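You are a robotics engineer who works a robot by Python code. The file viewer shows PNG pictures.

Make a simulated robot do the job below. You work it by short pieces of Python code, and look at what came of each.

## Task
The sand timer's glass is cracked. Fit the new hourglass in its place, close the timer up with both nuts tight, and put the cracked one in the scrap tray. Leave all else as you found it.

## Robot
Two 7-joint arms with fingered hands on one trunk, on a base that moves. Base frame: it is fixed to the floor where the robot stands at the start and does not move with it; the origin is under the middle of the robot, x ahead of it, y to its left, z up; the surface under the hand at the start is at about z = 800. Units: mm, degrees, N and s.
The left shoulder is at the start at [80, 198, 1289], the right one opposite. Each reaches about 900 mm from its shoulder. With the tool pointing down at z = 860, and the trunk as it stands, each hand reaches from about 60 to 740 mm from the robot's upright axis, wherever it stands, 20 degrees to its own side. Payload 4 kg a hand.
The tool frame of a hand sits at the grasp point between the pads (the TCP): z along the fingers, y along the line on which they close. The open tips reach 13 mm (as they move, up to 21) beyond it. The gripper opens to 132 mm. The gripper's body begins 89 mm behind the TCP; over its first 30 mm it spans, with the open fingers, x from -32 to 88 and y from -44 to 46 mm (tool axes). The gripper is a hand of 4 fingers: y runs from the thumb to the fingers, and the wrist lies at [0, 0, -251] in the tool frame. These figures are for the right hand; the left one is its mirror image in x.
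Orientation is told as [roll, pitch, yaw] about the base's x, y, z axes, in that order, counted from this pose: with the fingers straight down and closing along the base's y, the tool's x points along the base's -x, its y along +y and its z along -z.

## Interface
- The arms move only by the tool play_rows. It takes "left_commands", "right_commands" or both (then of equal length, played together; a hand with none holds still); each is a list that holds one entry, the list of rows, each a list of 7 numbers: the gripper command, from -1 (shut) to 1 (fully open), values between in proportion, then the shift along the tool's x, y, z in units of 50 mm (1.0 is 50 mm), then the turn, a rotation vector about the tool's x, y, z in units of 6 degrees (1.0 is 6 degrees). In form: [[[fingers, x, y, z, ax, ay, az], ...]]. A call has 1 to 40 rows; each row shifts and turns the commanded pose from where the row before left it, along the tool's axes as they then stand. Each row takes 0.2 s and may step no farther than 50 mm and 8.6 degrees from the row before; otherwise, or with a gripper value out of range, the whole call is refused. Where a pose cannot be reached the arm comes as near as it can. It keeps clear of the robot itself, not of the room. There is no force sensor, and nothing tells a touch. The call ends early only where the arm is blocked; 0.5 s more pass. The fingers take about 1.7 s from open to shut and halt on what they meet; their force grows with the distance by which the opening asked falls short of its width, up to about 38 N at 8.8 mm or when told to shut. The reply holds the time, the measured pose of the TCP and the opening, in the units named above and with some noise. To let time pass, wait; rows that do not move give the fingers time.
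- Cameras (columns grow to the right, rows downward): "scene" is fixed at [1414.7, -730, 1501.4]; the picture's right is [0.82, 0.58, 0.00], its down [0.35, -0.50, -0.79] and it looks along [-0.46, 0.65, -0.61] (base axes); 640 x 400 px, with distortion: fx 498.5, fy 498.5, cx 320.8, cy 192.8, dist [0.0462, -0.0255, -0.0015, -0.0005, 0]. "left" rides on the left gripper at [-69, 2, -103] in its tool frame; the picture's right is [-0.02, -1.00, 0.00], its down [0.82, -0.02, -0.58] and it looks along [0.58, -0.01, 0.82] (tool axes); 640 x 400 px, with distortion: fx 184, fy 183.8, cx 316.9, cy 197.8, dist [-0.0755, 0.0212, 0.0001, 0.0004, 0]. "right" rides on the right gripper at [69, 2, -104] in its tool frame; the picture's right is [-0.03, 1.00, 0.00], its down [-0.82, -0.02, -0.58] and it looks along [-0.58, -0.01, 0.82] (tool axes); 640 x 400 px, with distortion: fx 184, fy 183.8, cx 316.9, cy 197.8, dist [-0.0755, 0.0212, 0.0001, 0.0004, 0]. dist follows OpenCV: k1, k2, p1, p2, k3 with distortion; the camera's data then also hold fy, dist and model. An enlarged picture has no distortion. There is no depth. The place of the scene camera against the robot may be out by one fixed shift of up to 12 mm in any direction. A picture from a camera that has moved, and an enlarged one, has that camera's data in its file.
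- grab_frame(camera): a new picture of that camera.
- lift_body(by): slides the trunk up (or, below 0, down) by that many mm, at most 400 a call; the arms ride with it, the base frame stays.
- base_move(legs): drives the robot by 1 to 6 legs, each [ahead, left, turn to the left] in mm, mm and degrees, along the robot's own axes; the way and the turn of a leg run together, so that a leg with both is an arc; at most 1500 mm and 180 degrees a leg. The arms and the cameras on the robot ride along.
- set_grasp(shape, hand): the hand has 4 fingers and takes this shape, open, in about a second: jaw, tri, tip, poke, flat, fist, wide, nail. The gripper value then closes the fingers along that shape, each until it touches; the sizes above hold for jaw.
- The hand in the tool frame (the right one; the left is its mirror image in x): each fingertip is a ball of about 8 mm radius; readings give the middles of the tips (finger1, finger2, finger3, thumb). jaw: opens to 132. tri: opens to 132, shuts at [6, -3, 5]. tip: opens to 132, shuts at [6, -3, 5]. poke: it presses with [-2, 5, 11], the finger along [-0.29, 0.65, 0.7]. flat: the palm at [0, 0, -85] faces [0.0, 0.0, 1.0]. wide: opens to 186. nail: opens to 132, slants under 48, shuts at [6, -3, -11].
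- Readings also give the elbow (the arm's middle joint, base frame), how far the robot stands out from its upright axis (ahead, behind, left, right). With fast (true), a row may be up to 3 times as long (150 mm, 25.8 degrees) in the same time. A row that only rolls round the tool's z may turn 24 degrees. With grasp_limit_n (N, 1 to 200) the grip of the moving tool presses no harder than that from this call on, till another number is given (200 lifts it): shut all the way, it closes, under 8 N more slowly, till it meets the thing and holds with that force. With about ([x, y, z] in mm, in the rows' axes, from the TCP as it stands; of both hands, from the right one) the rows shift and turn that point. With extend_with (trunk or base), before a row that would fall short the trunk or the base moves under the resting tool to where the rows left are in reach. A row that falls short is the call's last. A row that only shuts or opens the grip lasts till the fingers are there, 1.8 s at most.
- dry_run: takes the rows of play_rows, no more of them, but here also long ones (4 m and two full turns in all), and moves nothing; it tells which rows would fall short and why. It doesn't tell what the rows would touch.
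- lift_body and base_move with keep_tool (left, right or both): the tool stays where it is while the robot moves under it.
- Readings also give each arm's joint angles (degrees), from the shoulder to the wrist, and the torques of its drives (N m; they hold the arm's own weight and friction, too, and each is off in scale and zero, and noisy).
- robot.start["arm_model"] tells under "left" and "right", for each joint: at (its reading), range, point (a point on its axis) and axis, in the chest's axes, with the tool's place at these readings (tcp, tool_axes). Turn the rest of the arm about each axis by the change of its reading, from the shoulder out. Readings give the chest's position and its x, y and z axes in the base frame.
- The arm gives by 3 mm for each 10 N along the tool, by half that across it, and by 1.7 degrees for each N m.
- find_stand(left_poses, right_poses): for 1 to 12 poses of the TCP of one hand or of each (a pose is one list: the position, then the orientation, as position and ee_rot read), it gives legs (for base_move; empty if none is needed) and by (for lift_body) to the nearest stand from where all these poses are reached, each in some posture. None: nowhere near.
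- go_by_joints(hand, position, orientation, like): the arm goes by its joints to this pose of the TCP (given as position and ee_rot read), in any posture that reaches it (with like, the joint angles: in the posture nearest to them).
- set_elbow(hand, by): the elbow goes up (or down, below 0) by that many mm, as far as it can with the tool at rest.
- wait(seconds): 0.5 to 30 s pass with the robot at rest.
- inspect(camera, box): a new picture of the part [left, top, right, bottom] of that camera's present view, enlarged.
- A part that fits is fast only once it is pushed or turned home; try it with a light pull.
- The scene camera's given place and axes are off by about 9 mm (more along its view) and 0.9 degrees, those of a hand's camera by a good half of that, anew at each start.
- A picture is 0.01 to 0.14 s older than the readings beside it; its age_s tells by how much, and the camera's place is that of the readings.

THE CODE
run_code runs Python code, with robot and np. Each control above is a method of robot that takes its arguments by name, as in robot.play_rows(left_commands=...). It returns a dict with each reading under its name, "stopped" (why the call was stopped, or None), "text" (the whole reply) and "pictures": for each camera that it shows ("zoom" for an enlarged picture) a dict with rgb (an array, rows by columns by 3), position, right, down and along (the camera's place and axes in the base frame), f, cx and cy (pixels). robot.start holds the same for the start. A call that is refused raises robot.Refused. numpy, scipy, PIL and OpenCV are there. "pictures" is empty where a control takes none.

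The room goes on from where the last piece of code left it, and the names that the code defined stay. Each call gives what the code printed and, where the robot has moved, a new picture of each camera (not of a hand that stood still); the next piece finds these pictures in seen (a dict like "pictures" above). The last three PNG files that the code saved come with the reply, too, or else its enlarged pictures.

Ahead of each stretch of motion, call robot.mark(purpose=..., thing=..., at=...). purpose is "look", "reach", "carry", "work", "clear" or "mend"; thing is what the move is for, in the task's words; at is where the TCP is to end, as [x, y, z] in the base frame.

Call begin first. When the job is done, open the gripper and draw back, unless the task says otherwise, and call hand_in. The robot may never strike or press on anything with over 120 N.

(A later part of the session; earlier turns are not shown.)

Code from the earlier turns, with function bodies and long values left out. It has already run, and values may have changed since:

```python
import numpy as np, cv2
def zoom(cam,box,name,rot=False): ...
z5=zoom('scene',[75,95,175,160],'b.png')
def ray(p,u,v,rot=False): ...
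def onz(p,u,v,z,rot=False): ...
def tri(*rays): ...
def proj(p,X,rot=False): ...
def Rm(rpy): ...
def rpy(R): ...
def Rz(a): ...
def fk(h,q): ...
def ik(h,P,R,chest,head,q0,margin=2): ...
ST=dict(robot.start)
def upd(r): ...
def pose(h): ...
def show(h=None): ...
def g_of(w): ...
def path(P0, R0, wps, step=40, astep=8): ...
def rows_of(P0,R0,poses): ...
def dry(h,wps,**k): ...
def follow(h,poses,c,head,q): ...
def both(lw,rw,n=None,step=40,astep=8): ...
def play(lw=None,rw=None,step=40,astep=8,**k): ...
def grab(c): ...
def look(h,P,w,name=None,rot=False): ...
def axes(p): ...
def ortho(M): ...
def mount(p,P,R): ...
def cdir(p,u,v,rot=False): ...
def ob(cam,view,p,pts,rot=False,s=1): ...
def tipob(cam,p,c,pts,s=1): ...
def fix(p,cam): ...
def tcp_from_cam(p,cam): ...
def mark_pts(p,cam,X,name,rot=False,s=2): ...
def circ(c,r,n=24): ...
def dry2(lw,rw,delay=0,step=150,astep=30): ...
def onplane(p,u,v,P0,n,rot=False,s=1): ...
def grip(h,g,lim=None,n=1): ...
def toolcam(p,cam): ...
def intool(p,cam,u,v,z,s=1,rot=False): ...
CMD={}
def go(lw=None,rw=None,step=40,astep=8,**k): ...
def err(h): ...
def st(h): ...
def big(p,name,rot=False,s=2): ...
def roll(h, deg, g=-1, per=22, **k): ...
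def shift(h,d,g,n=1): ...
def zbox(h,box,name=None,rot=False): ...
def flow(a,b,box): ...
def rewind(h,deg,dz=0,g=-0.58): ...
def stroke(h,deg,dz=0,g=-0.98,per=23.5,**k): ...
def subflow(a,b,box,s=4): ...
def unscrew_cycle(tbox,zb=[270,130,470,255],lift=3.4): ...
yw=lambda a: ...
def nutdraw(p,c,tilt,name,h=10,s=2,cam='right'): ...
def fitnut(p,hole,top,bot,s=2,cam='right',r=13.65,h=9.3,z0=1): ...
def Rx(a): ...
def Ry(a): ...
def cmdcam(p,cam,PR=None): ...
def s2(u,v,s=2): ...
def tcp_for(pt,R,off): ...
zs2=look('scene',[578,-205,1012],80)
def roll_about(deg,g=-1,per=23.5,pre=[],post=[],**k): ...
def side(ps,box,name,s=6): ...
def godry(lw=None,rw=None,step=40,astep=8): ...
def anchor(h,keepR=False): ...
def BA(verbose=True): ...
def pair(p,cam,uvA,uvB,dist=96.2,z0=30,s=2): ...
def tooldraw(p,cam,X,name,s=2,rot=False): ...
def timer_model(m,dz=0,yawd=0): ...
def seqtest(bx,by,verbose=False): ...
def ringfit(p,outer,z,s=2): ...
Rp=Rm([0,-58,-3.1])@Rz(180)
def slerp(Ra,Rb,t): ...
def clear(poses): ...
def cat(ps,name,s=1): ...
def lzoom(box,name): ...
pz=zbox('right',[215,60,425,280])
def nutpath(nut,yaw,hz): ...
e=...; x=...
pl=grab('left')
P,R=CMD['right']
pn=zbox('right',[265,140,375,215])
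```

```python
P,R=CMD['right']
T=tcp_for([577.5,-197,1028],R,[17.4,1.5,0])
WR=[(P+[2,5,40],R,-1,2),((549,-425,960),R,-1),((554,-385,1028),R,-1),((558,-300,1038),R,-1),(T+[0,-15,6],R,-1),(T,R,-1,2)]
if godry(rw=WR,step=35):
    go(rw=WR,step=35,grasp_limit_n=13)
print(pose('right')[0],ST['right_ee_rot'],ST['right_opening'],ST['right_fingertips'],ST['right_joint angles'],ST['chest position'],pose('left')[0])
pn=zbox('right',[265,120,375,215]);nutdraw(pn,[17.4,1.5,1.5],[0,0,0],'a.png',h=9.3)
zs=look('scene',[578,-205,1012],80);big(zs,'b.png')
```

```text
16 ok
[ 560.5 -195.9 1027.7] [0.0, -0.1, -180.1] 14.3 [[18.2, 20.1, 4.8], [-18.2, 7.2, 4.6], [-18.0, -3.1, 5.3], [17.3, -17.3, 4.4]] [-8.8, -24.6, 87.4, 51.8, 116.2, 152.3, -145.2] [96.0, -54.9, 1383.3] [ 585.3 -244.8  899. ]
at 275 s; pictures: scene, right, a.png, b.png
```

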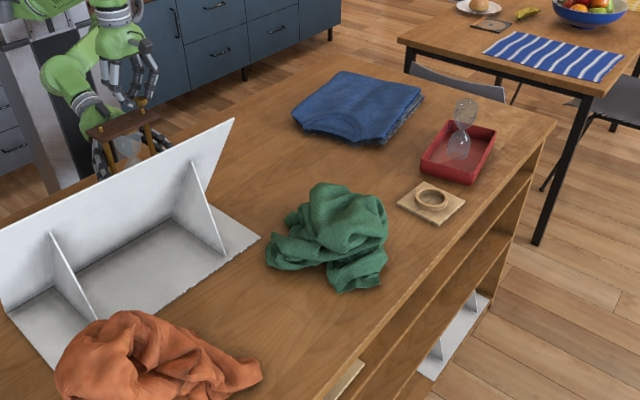

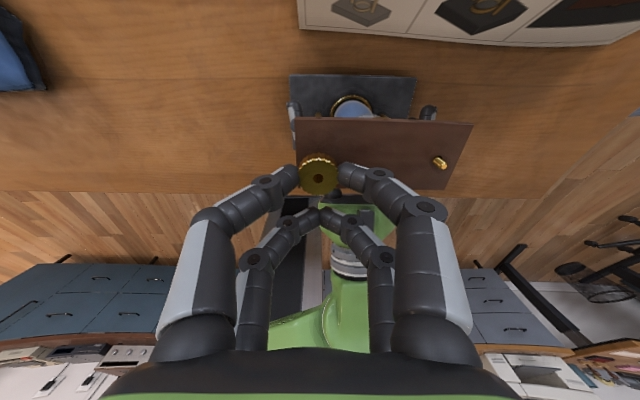

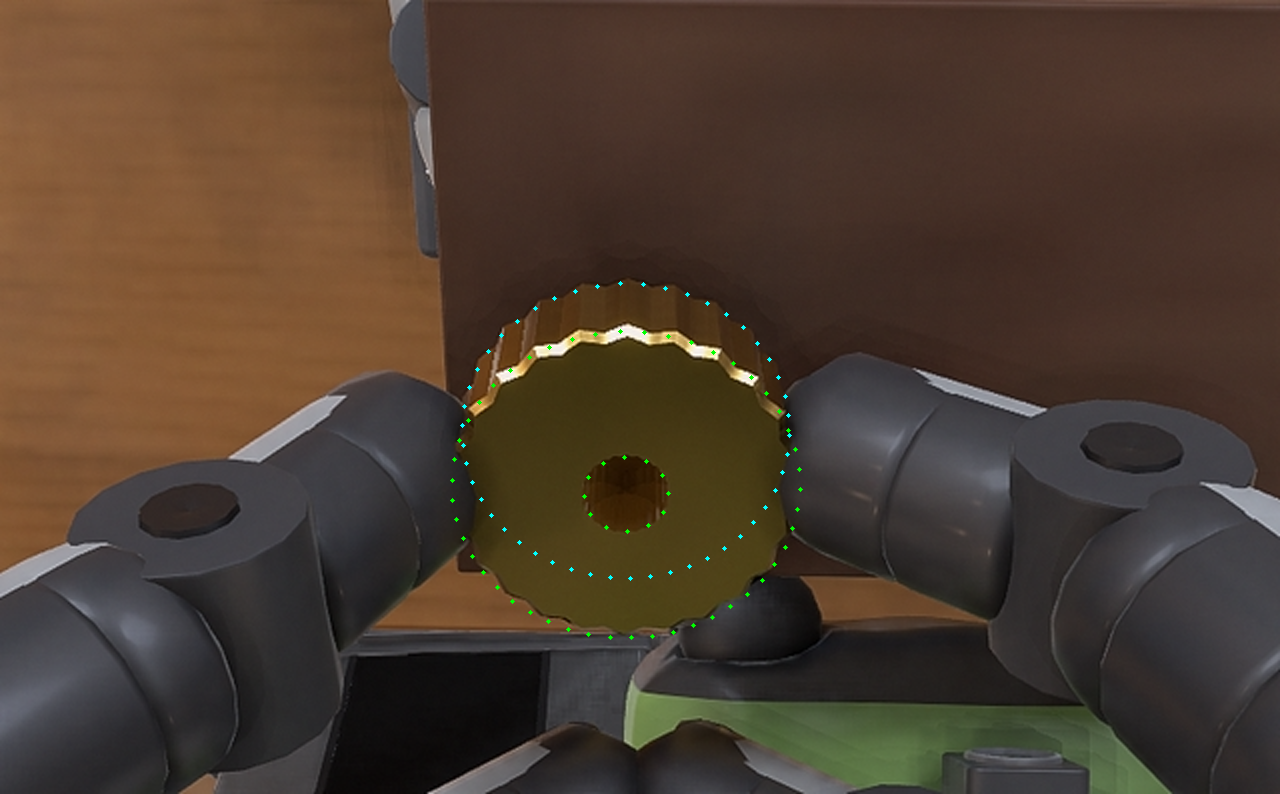

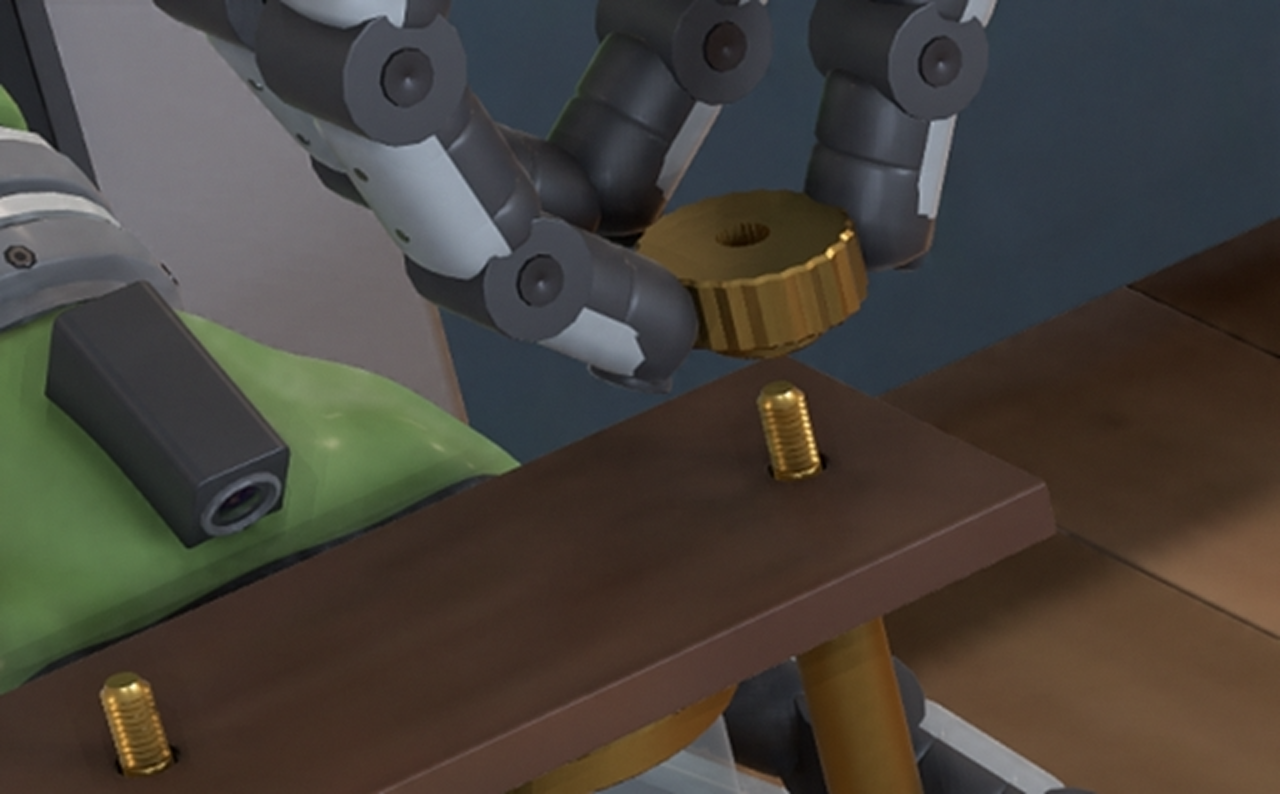

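```python
pw=zbox('right',[285,105,485,205]);big(pw,'a.png')
c=np.array([578.6,-195.8,1003.4]);u0=proj(zs,c)[0];J=np.array([(proj(zs,c+e)[0]-u0) for e in np.eye(3)]).T*2;print(J)
# stud tip flat centre, nut hole centre in 2x px
tip=np.array([780,388.]);hole=np.array([742,234.])
for dz in(22.5,23.1,24,25):
    d=(proj(zs,c+[0,0,dz])[0]-u0)*2
    print(dz,np.linalg.solve(J[:,:2],hole-tip-d))
```

```text
[[ 5.    6.24 -1.7 ]
 [ 2.14 -3.03 -6.85]]
22.5 [ 0.56 -0.32]
23.1 [ 1.59 -0.98]
24 [ 3.14 -1.97]
25 [ 4.87 -3.08]
at 275 s; pictures: a.png
```

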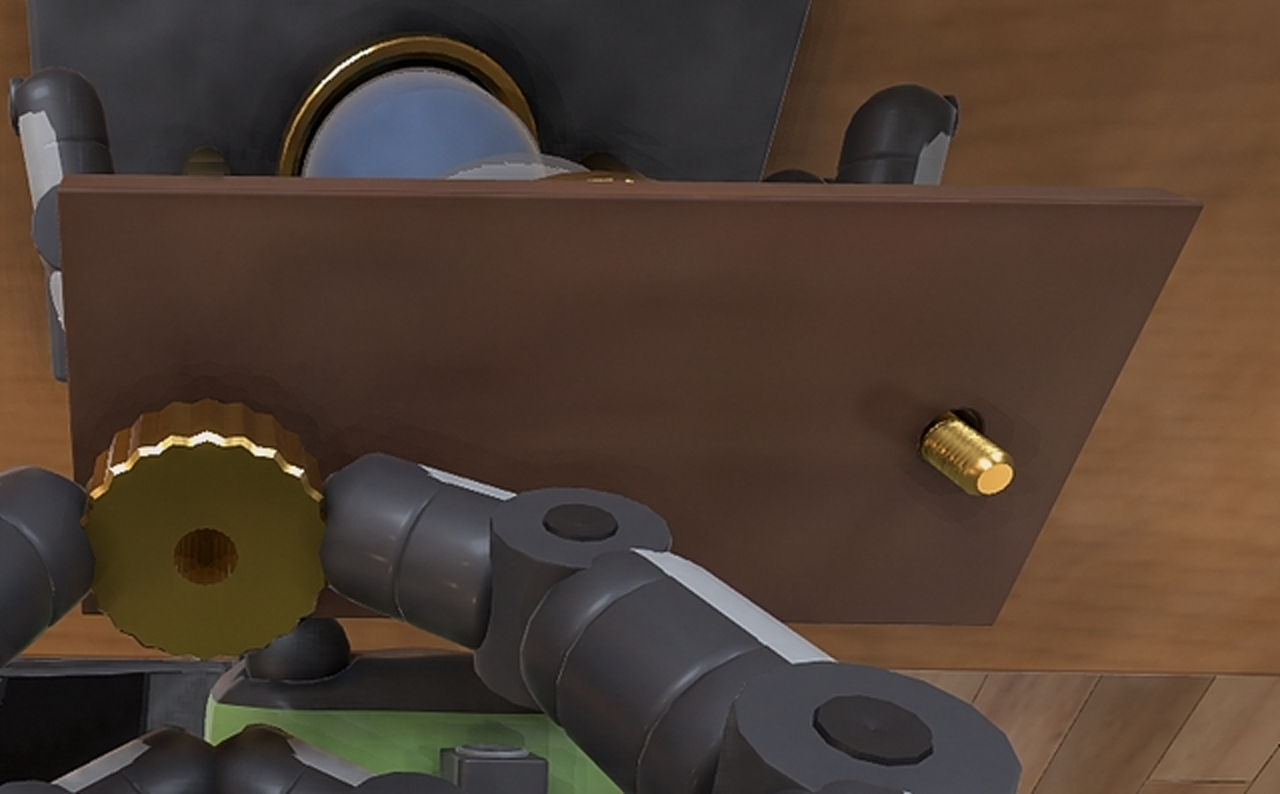

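```python
def platefit(p,cor,z):
    X=np.array([intool(p,'right',u,v,z,2) for u,v in cor]);return X
for z in(35,35.8,36.6):
    X=platefit(pw,[(59,193),(1203,205),(993,625),(82,614)],z)
    ax=(X[1]-X[0]+X[2]-X[3]);ax/=np.linalg.norm(ax);sb=intool(pw,'right',994,479,z-11.2,2)
    print(z,[round(np.linalg.norm(X[i]-X[(i+1)%4]),2) for i in range(4)],'ctr',X.mean(0),'A from plate',X.mean(0)-48.1*ax,'A from B',sb-96.2*ax,'B',sb)
# same plate as seen while held (top at tool z -0.7)
pz_c=[((1015-768)/1.2,90/1.2),((1257-768)/1.2,80/1.2),((1218-768)/1.2,431/1.2),((1081-768)/1.2,433/1.2)]
X=np.array([intool(pz,'right',u,v,-0.7,1) for u,v in pz_c]);print([round(np.linalg.norm(X[i]-X[(i+1)%4]),2) for i in range(4)],X.mean(0),[intool(pz,'right',*uv,-11.9,1) for uv in(((1138-768)/1.2,175/1.2),((1151-768)/1.2,426/1.2))])
print(fitnut(pn,(626,493),[(627,327),(530,352),(720,350),(560,619),(627,636),(700,618),(775,560),(482,570)],[(627,281),(540,303),(715,303)]))
```

```text
35 [np.float64(132.32), np.float64(57.68), np.float64(132.52), np.float64(57.36)] ctr [15.45 50.23 35.  ] A from plate [17.68  2.19 35.  ] A from B [17.06  2.   23.8 ] B [12.61 98.1  23.8 ]
35.8 [np.float64(133.09), np.float64(58.01), np.float64(133.3), np.float64(57.69)] ctr [15.1  50.51 35.8 ] A from plate [17.33  2.46 35.8 ] A from B [16.66  2.6  24.6 ] B [12.21 98.7  24.6 ]
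36.6 [np.float64(133.86), np.float64(58.35), np.float64(134.07), np.float64(58.03)] ctr [14.76 50.78 36.6 ] A from plate [16.98  2.73 36.6 ] A from B [16.26  3.21 25.4 ] B [11.81 99.3  25.4 ]
[np.float64(56.69), np.float64(131.82), np.float64(59.49), np.float64(131.47)] [-0.27 -0.36 -0.7 ] [array([ 48.05,   0.07, -11.9 ]), array([-46.79,   0.53, -11.9 ])]
(array([17.44,  1.53,  1.88, -0.04,  0.32]), np.float64(0.37194745957454245))
at 275 s; pictures: none, as the robot has not moved
```

```python
robot.mark(purpose='reach',thing='sand timer (steady it by its posts)',at=list(CMD['left'][0]))
grip('left',-1,25,n=3)
print(ST['left_opening'],ST['left_fingertips'],pose('left')[0])
zs1=look('scene',[578,-205,1012],80)
print(subflow(zs,zs1,(370,180,420,245)),subflow(zs,zs1,(40,330,100,390)),subflow(zs,zs1,(350,90,440,170)))
big(grab('left'),'l.png')
```

```text
100.0 [[-17.3, 58.9, 5.6], [18.4, 54.0, 6.4], [18.1, -51.6, 6.6], [-19.0, -59.1, 6.0]] [ 585.2 -244.7  899.1]
(0.0, 0.0, 1.0) (0.0, 0.0, 1.0) (0.0, -1.75, 0.99)
at 277 s; pictures: scene, left, l.png
```

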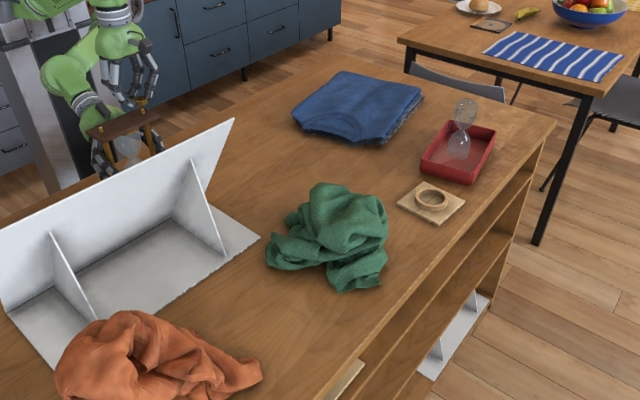

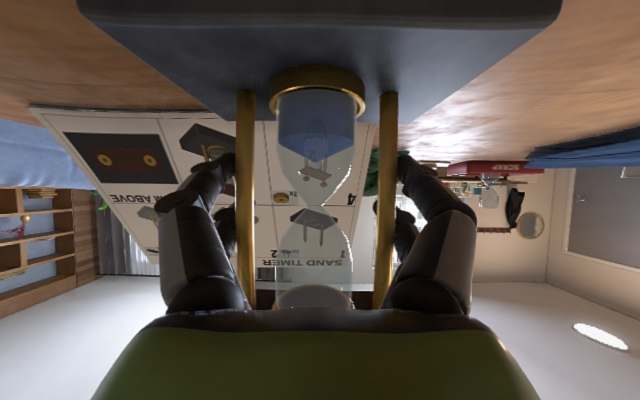

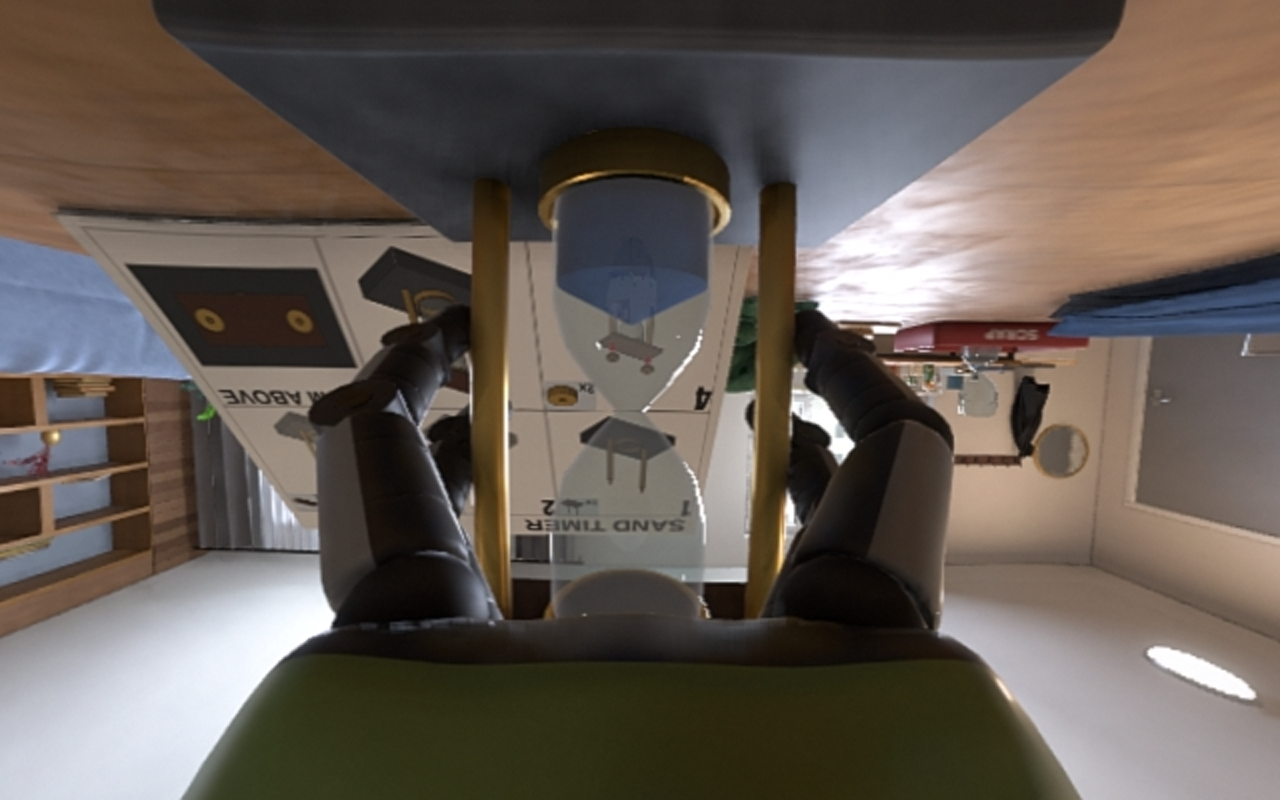

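```python
robot.mark(purpose='carry',thing='first nut',at=[560,-196,1012])
P,R=CMD['right'];print(ST['right_joint torques'])
go(rw=[(P+R@[0,0.2,6],R,-1,1),(P+R@[0,0.2,15.7],R,-1,4)])
print(pose('right')[0],ST['right_opening'],ST['right_fingertips'],ST['right_joint torques'])
pn=zbox('right',[265,140,375,215]);nutdraw(pn,[17.4,1.5,1.7],[0,0,0],'a.png',h=9.3)
zs=look('scene',[578,-205,1012],80);cat([zs2,zs],'b.png',1.2)
```

```text
[0.55, 9.84, 12.98, 5.21, 0.13, -0.03, -0.05]
[ 559.9 -195.4 1011.9] 14.3 [[18.2, 20.1, 4.8], [-18.2, 7.2, 4.6], [-18.0, -3.1, 5.3], [17.3, -17.3, 4.4]] [0.77, 9.5, 12.86, 5.8, -0.13, -0.33, -0.15]
at 278 s; pictures: scene, right, left, a.png, b.png
```

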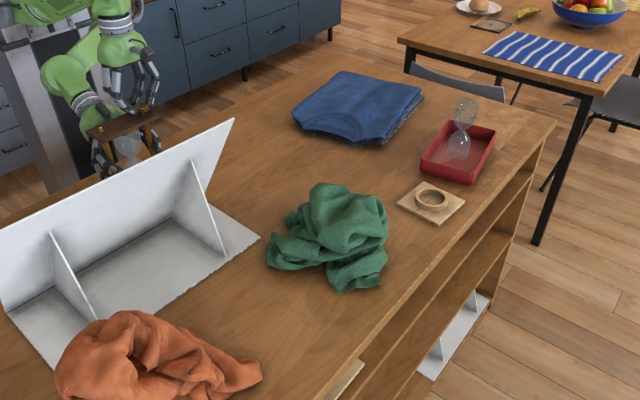

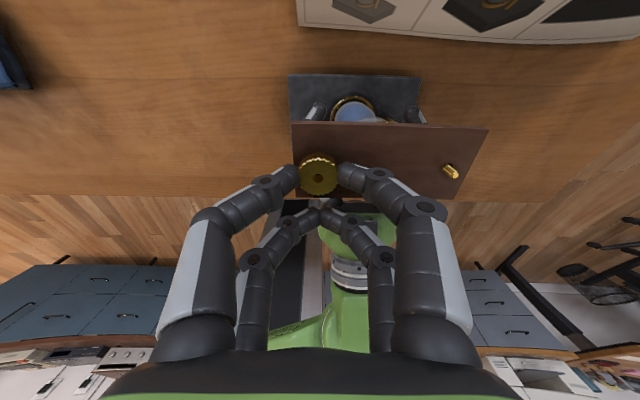

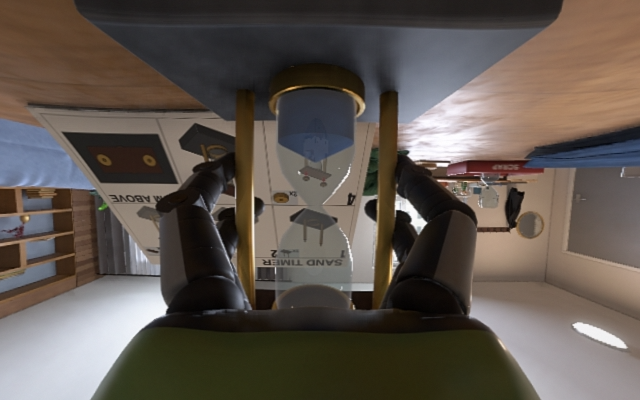

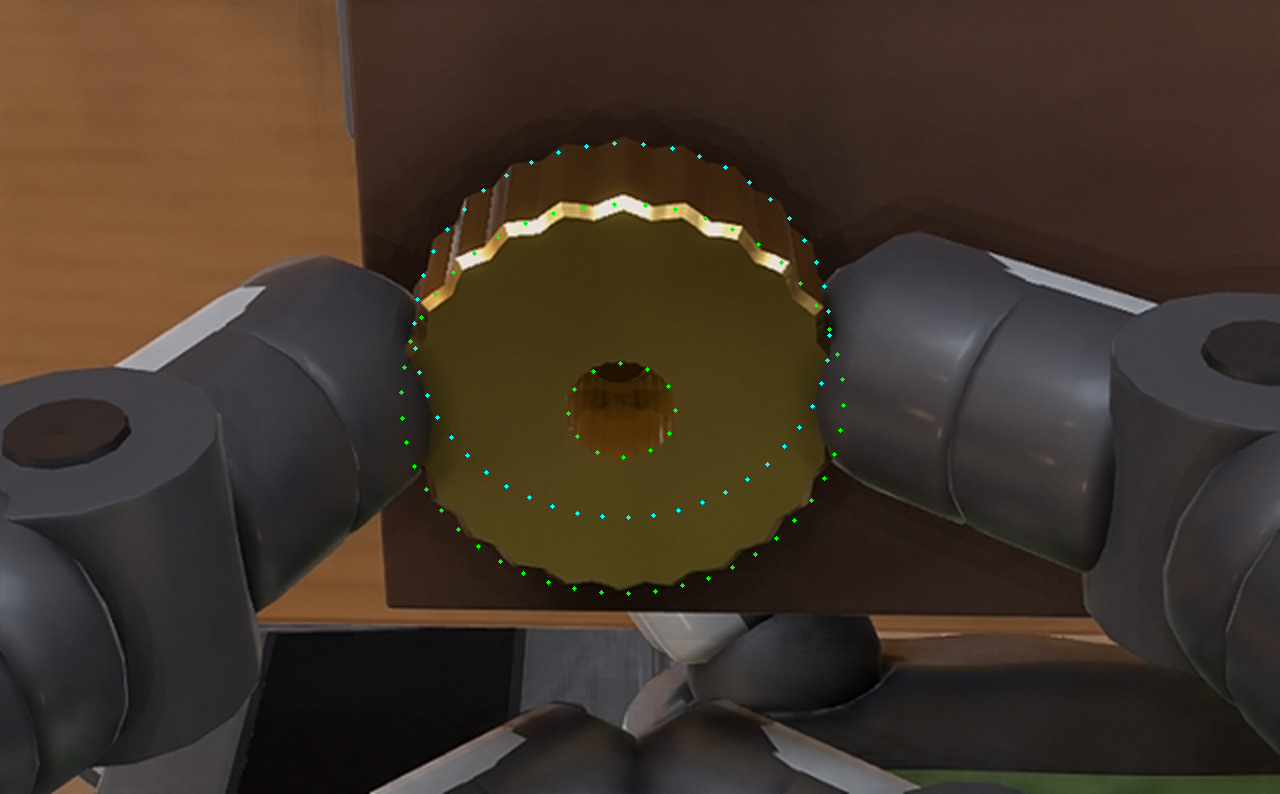

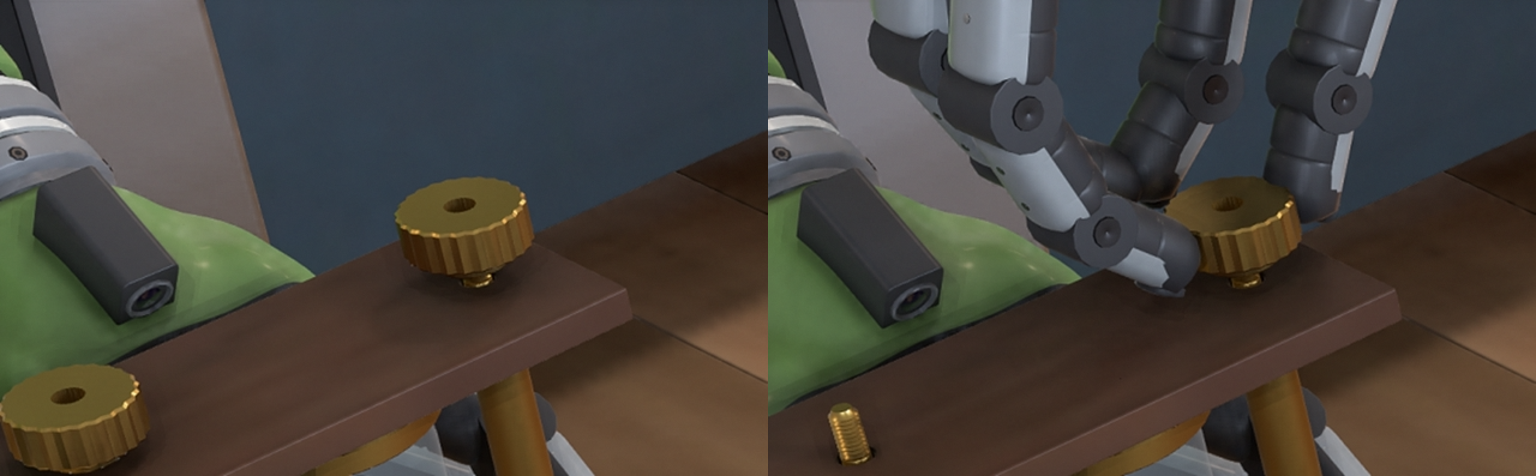

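```python
robot.mark(purpose='reach',thing='first nut',at=[577.5,-197,1009.5])
grip('right',g_of(36))
P,R=CMD['right'];C=P+R@[17.45,1.45,0]
go(rw=[(C+[0,0,-2.4],yw(192),g_of(36),3)])
print(pose('right')[0],CMD['right'][0],ST['right_opening'],ST['right_joint angles'],ST["right joints allow a turn about the tool's z of"])
pn=zbox('right',[265,160,375,235]);nutdraw(pn,[0,0,-0.8],[0,0,0],'a.png',h=9.3)
zs=look('scene',[578,-205,1012],80);cat([zs2,zs],'b.png',1.2)
```

```text
[ 578.6 -196.8 1009.7] [ 577.55 -197.15 1009.9 ] 38.2 [-8.1, -19.7, 82.8, 48.8, 121.0, 146.2, -153.1] [340.0, -20.0]
at 281 s; pictures: scene, right, a.png, b.png
```

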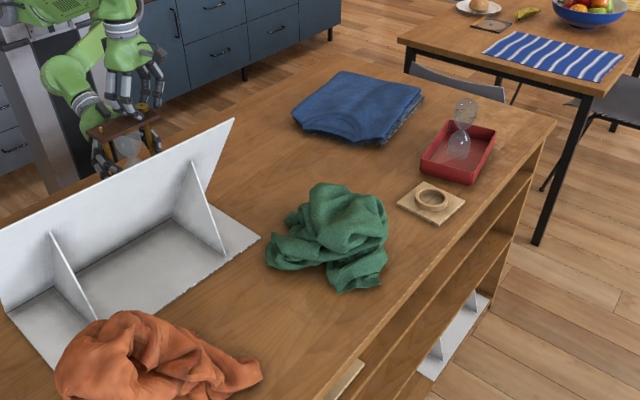

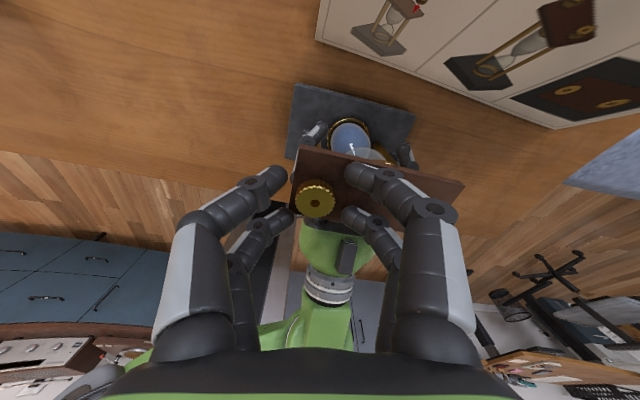

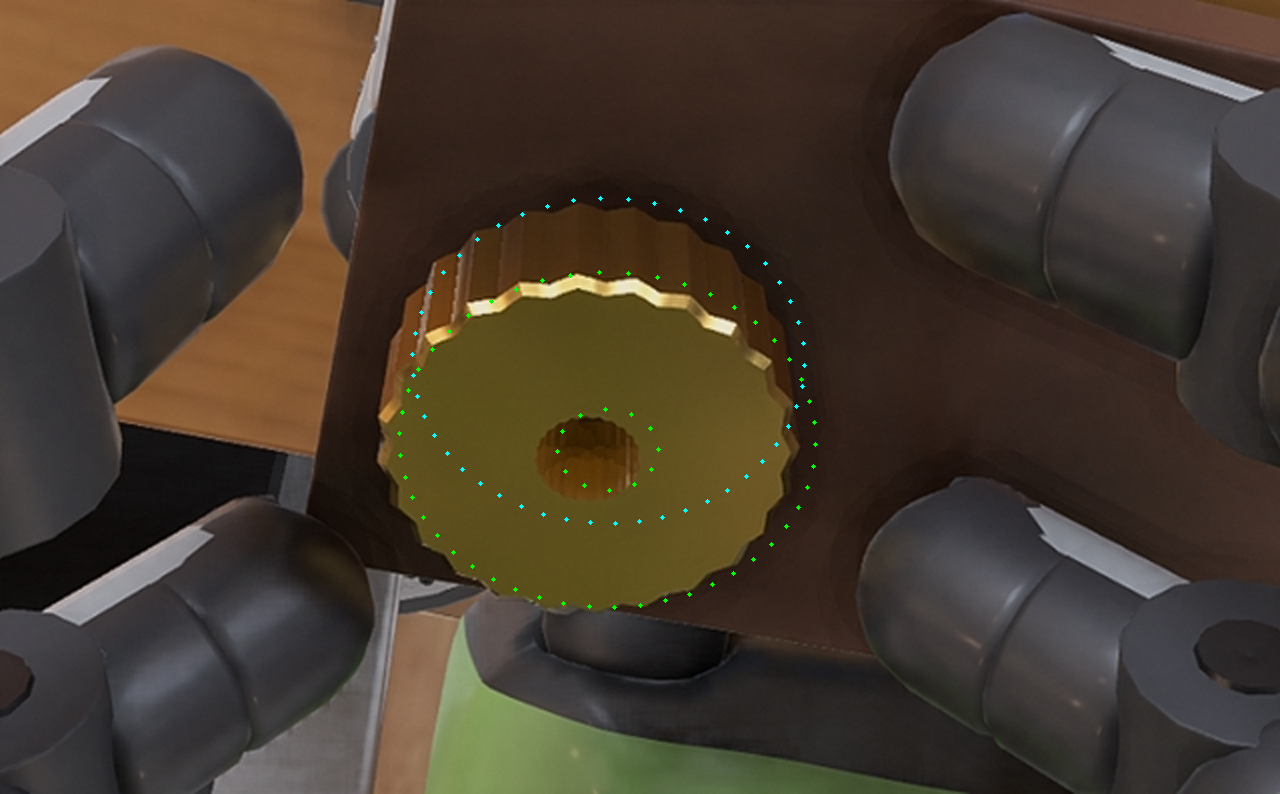

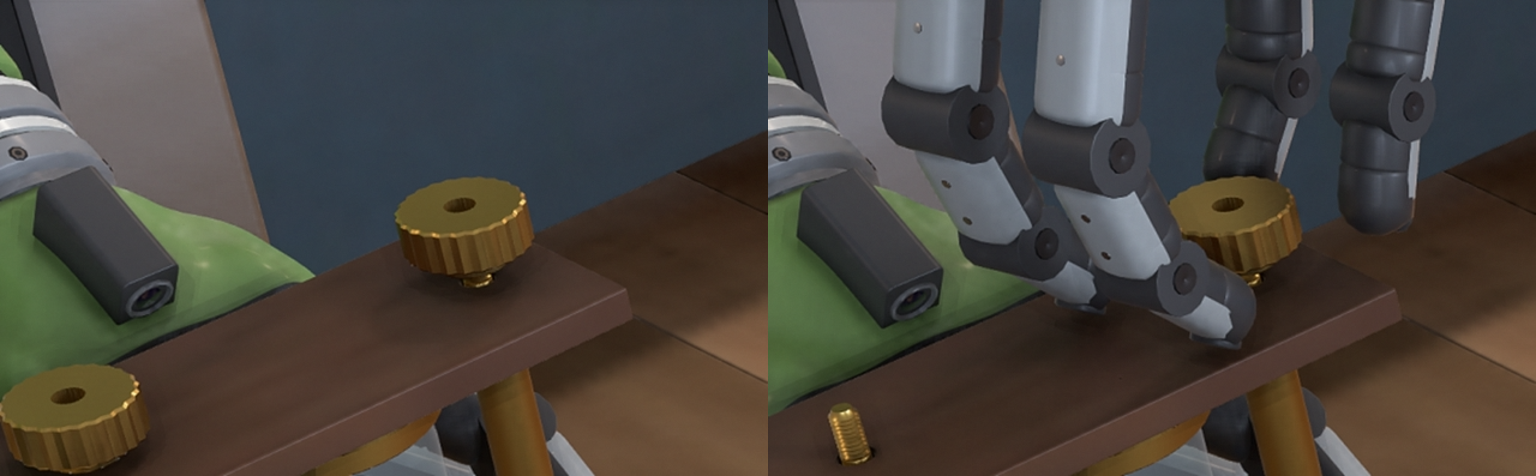

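```python
x,e=fitnut(pn,(587,458),[(380,440),(795,435),(600,277),(590,610),(470,303),(735,322),(460,572),(735,570)],[(600,205),(470,240),(730,262)],z0=-1);print(x,e)
print(robot.dry_run(right_commands=[[[-1,0,0,0,0,0,325/14/6]]*14])['text'][:200])
zA0=zs
robot.mark(purpose='work',thing='first nut',at=[577,-196,1009])
P,R=CMD['right']
go(rw=[(P+R@[x[0],x[1],0.3],R,g_of(24),1)])
stroke('right',-325,dz=-0.9,g=-1,grasp_limit_n=12)
print(pose('right')[0],ST['right_ee_rot'],ST['right_opening'],ST['right_fingertips'],ST['right_joint angles'],ST['right_joint torques'])
pn=zbox('right',[265,160,375,235]);nutdraw(pn,[0,0,-1],[0,0,0],'a.png',h=9.3)
zs=look('scene',[578,-205,1012],80);cat([zA0,zs],'b.png',1.2)
```

```text
[-0.84 -1.32 -0.26 -1.17 -0.92] 0.42598781945943287
every row is in reach
right fingertips at the last pose, as now bent (base frame): [[610.0, -201.0, 1003.0], [585.0, -228.0, 1003.0], [547.0, -192.0, 1003.0], [572.0, -166.0, 1003.0]]
[ 578.5 -197.  1007.1] [-0.2, -0.1, -133.2] 0.4 [[18.7, 5.8, 5.7], [-17.9, 5.8, 4.8], [-18.1, -4.9, 4.0], [19.6, -4.5, 4.9]] [-8.1, -14.1, 68.7, 61.9, 111.3, 158.0, 162.3] [-0.6, 11.49, 12.71, 5.94, 0.87, 0.53, -0.13]
at 286 s; pictures: scene, right, a.png, b.png
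```

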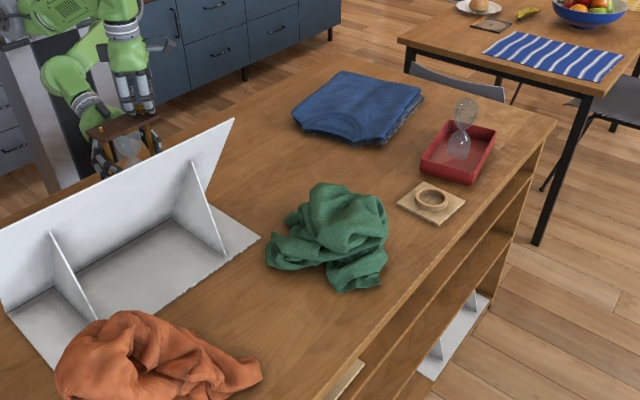

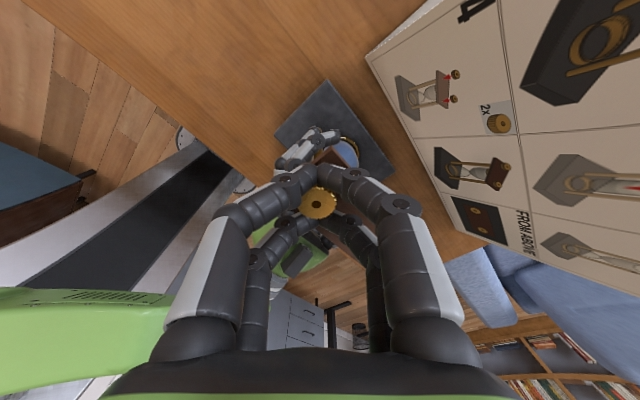

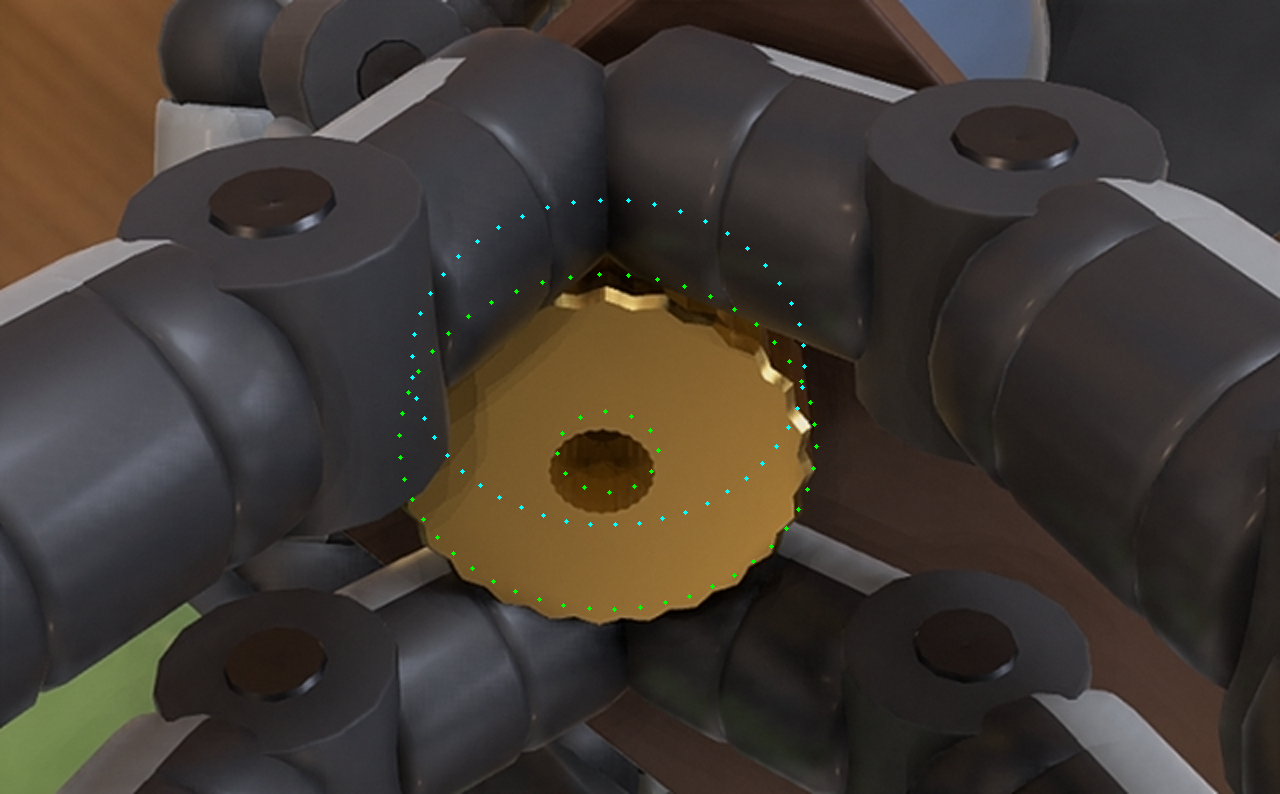

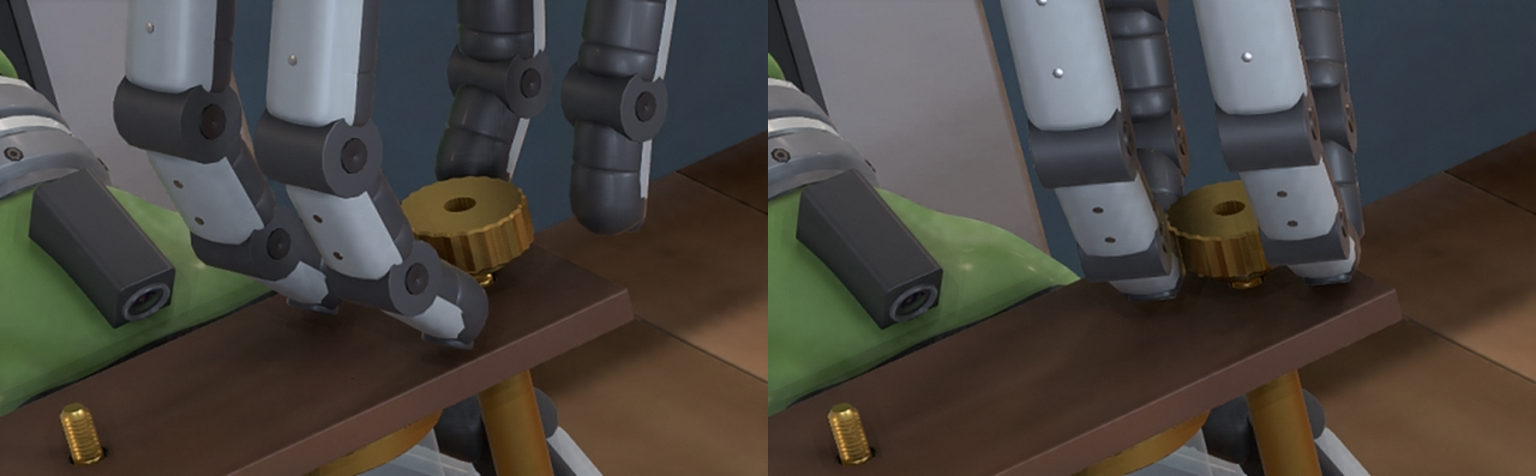

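```python
hb=(368,160,398,182)
print(subflow(zA0,zs,hb))
rewind('right',325,dz=0.6,g=g_of(24))
print(pose('right')[0],ST['right_opening'],ST['right_joint angles'],ST['right_joint torques'])
pn=zbox('right',[265,160,375,235]);nutdraw(pn,[0,0,-1],[0,0,0],'a.png',h=9.3)
zs=look('scene',[578,-205,1012],80);cat([zA0,zs],'b.png',1.2);print(subflow(zA0,zs,hb),subflow(zA0,zs,(40,330,100,390)))
```

```text
(0.75, 3.0, 0.96)
[ 578.  -194.4 1007.3] 24.7 [-8.5, -21.7, 89.1, 41.5, 125.6, 140.1, -148.3] [1.01, 10.45, 12.87, 4.79, 0.15, 0.05, -0.12]
(0.75, 3.0, 0.99) (0.0, 0.0, 0.99)
at 290 s; pictures: scene, right, a.png, b.png
```

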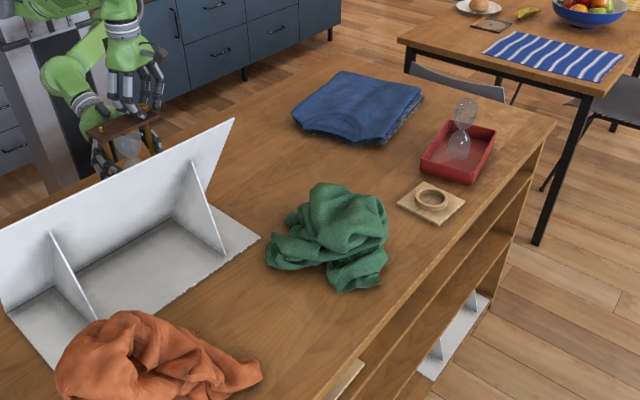

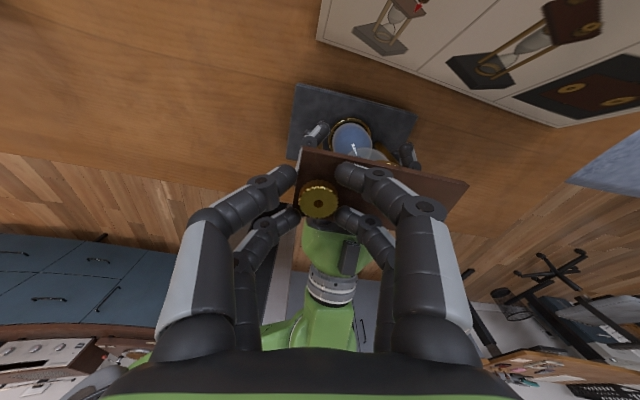

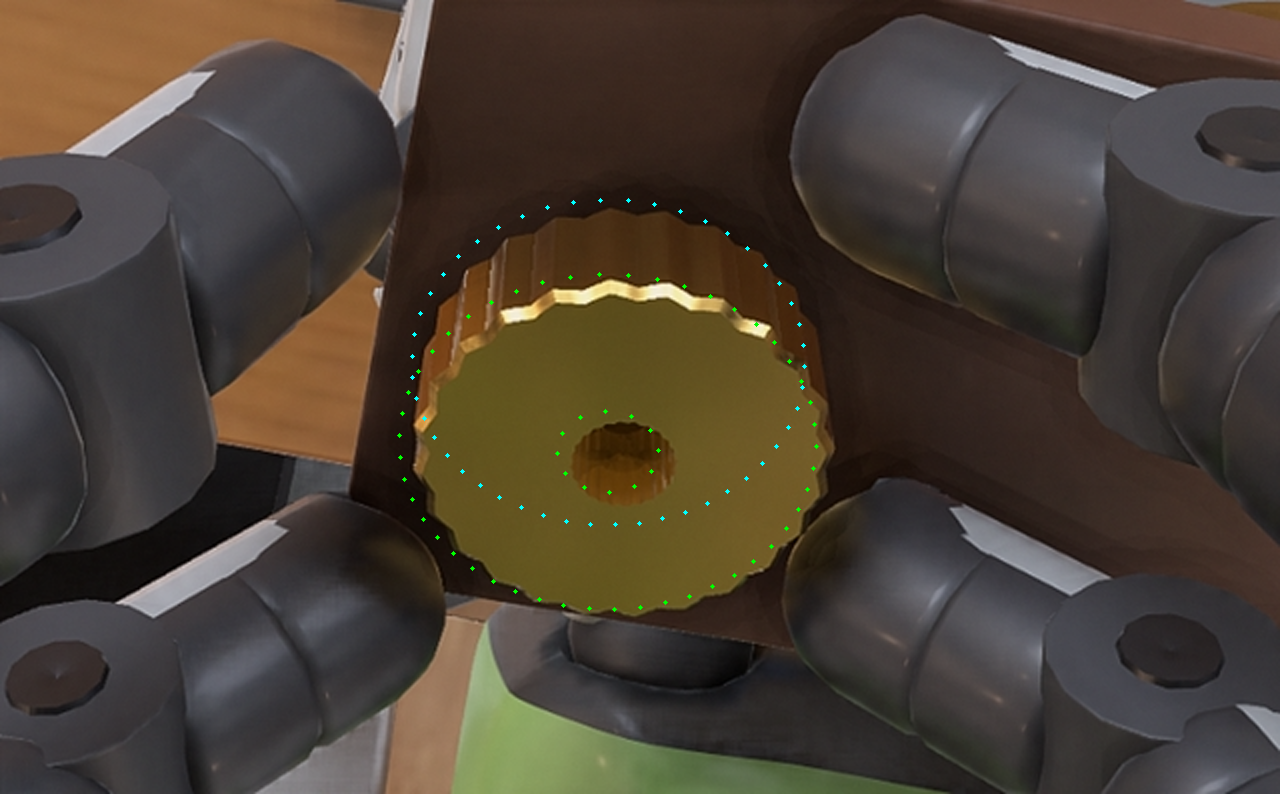

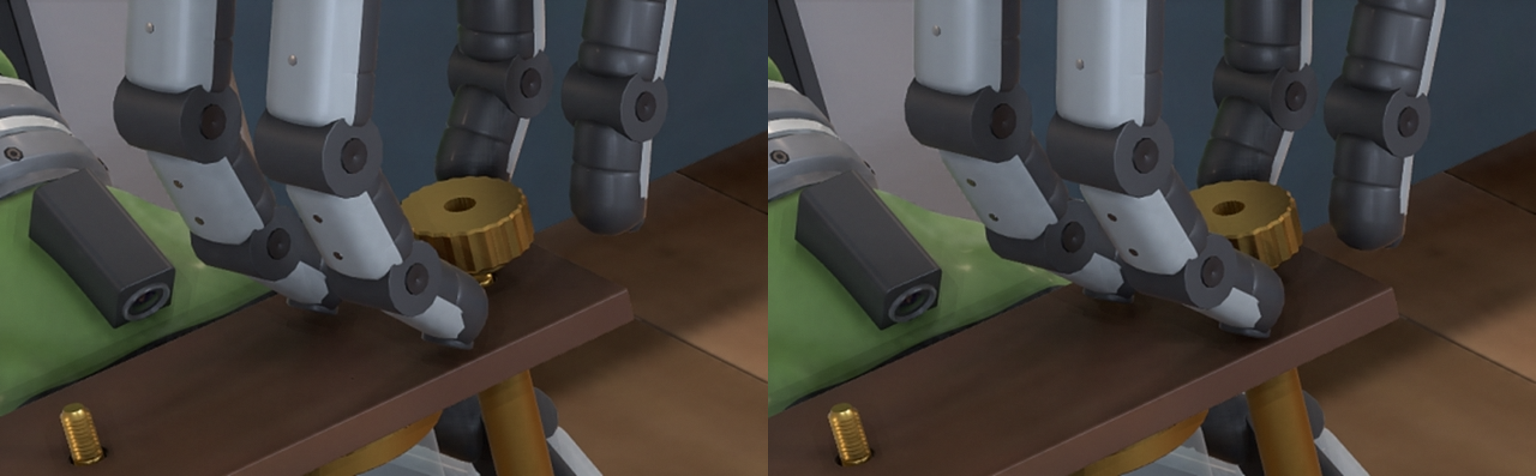

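```python
for i in range(3):
    r=stroke('right',-325,dz=0,g=-1)
    t=ST['right_joint torques']
    zs=look('scene',[578,-205,1012],80);f=subflow(zA0,zs,hb)
    print(i,'down mm',round(f[1]/3.42,2),f,pose('right')[0],ST['right_opening'],t,'timer',subflow(zA0,zs,(40,330,100,390)))
    if r['stopped'] or abs(f[1]/3.42-0.9*(i+2))>0.4: break
    rewind('right',325,g=g_of(24))
print(pose('right')[0],ST['right_opening'],ST['right_joint angles'])
pn=zbox('right',[265,160,375,235]);nutdraw(pn,[0,0,1],[0,0,0],'a.png',h=9.3)
zs=look('scene',[578,-205,1012],80);cat([z5,zs],'b.png',1.2);print(subflow(zA0,zs,hb))
```

```text
0 down mm 1.75 (1.5, 6.0, 0.96) [ 577.5 -195.5 1007.6] 0.0 [-0.78, 11.72, 12.45, 5.92, 0.8, 0.63, -0.07] timer (0.0, 0.0, 0.99)
1 down mm 2.63 (2.0, 9.0, 0.95) [ 578.4 -196.  1007.3] 0.0 [-0.45, 10.12, 11.94, 5.24, 0.57, 0.55, 0.0] timer (-0.25, 0.0, 0.97)
2 down mm 3.44 (1.75, 11.75, 0.93) [ 577.9 -196.5 1005.8] 1.8 [-0.76, 12.06, 14.01, 6.37, 1.08, 0.85, 0.0] timer (-0.75, 0.0, 0.98)
[ 576.9 -196.2 1007.7] 24.7 [-8.3, -21.5, 85.8, 44.1, 126.3, 139.2, -147.2]
(2.0, 11.75, 0.98)
at 316 s; pictures: scene, a.png, b.png
```

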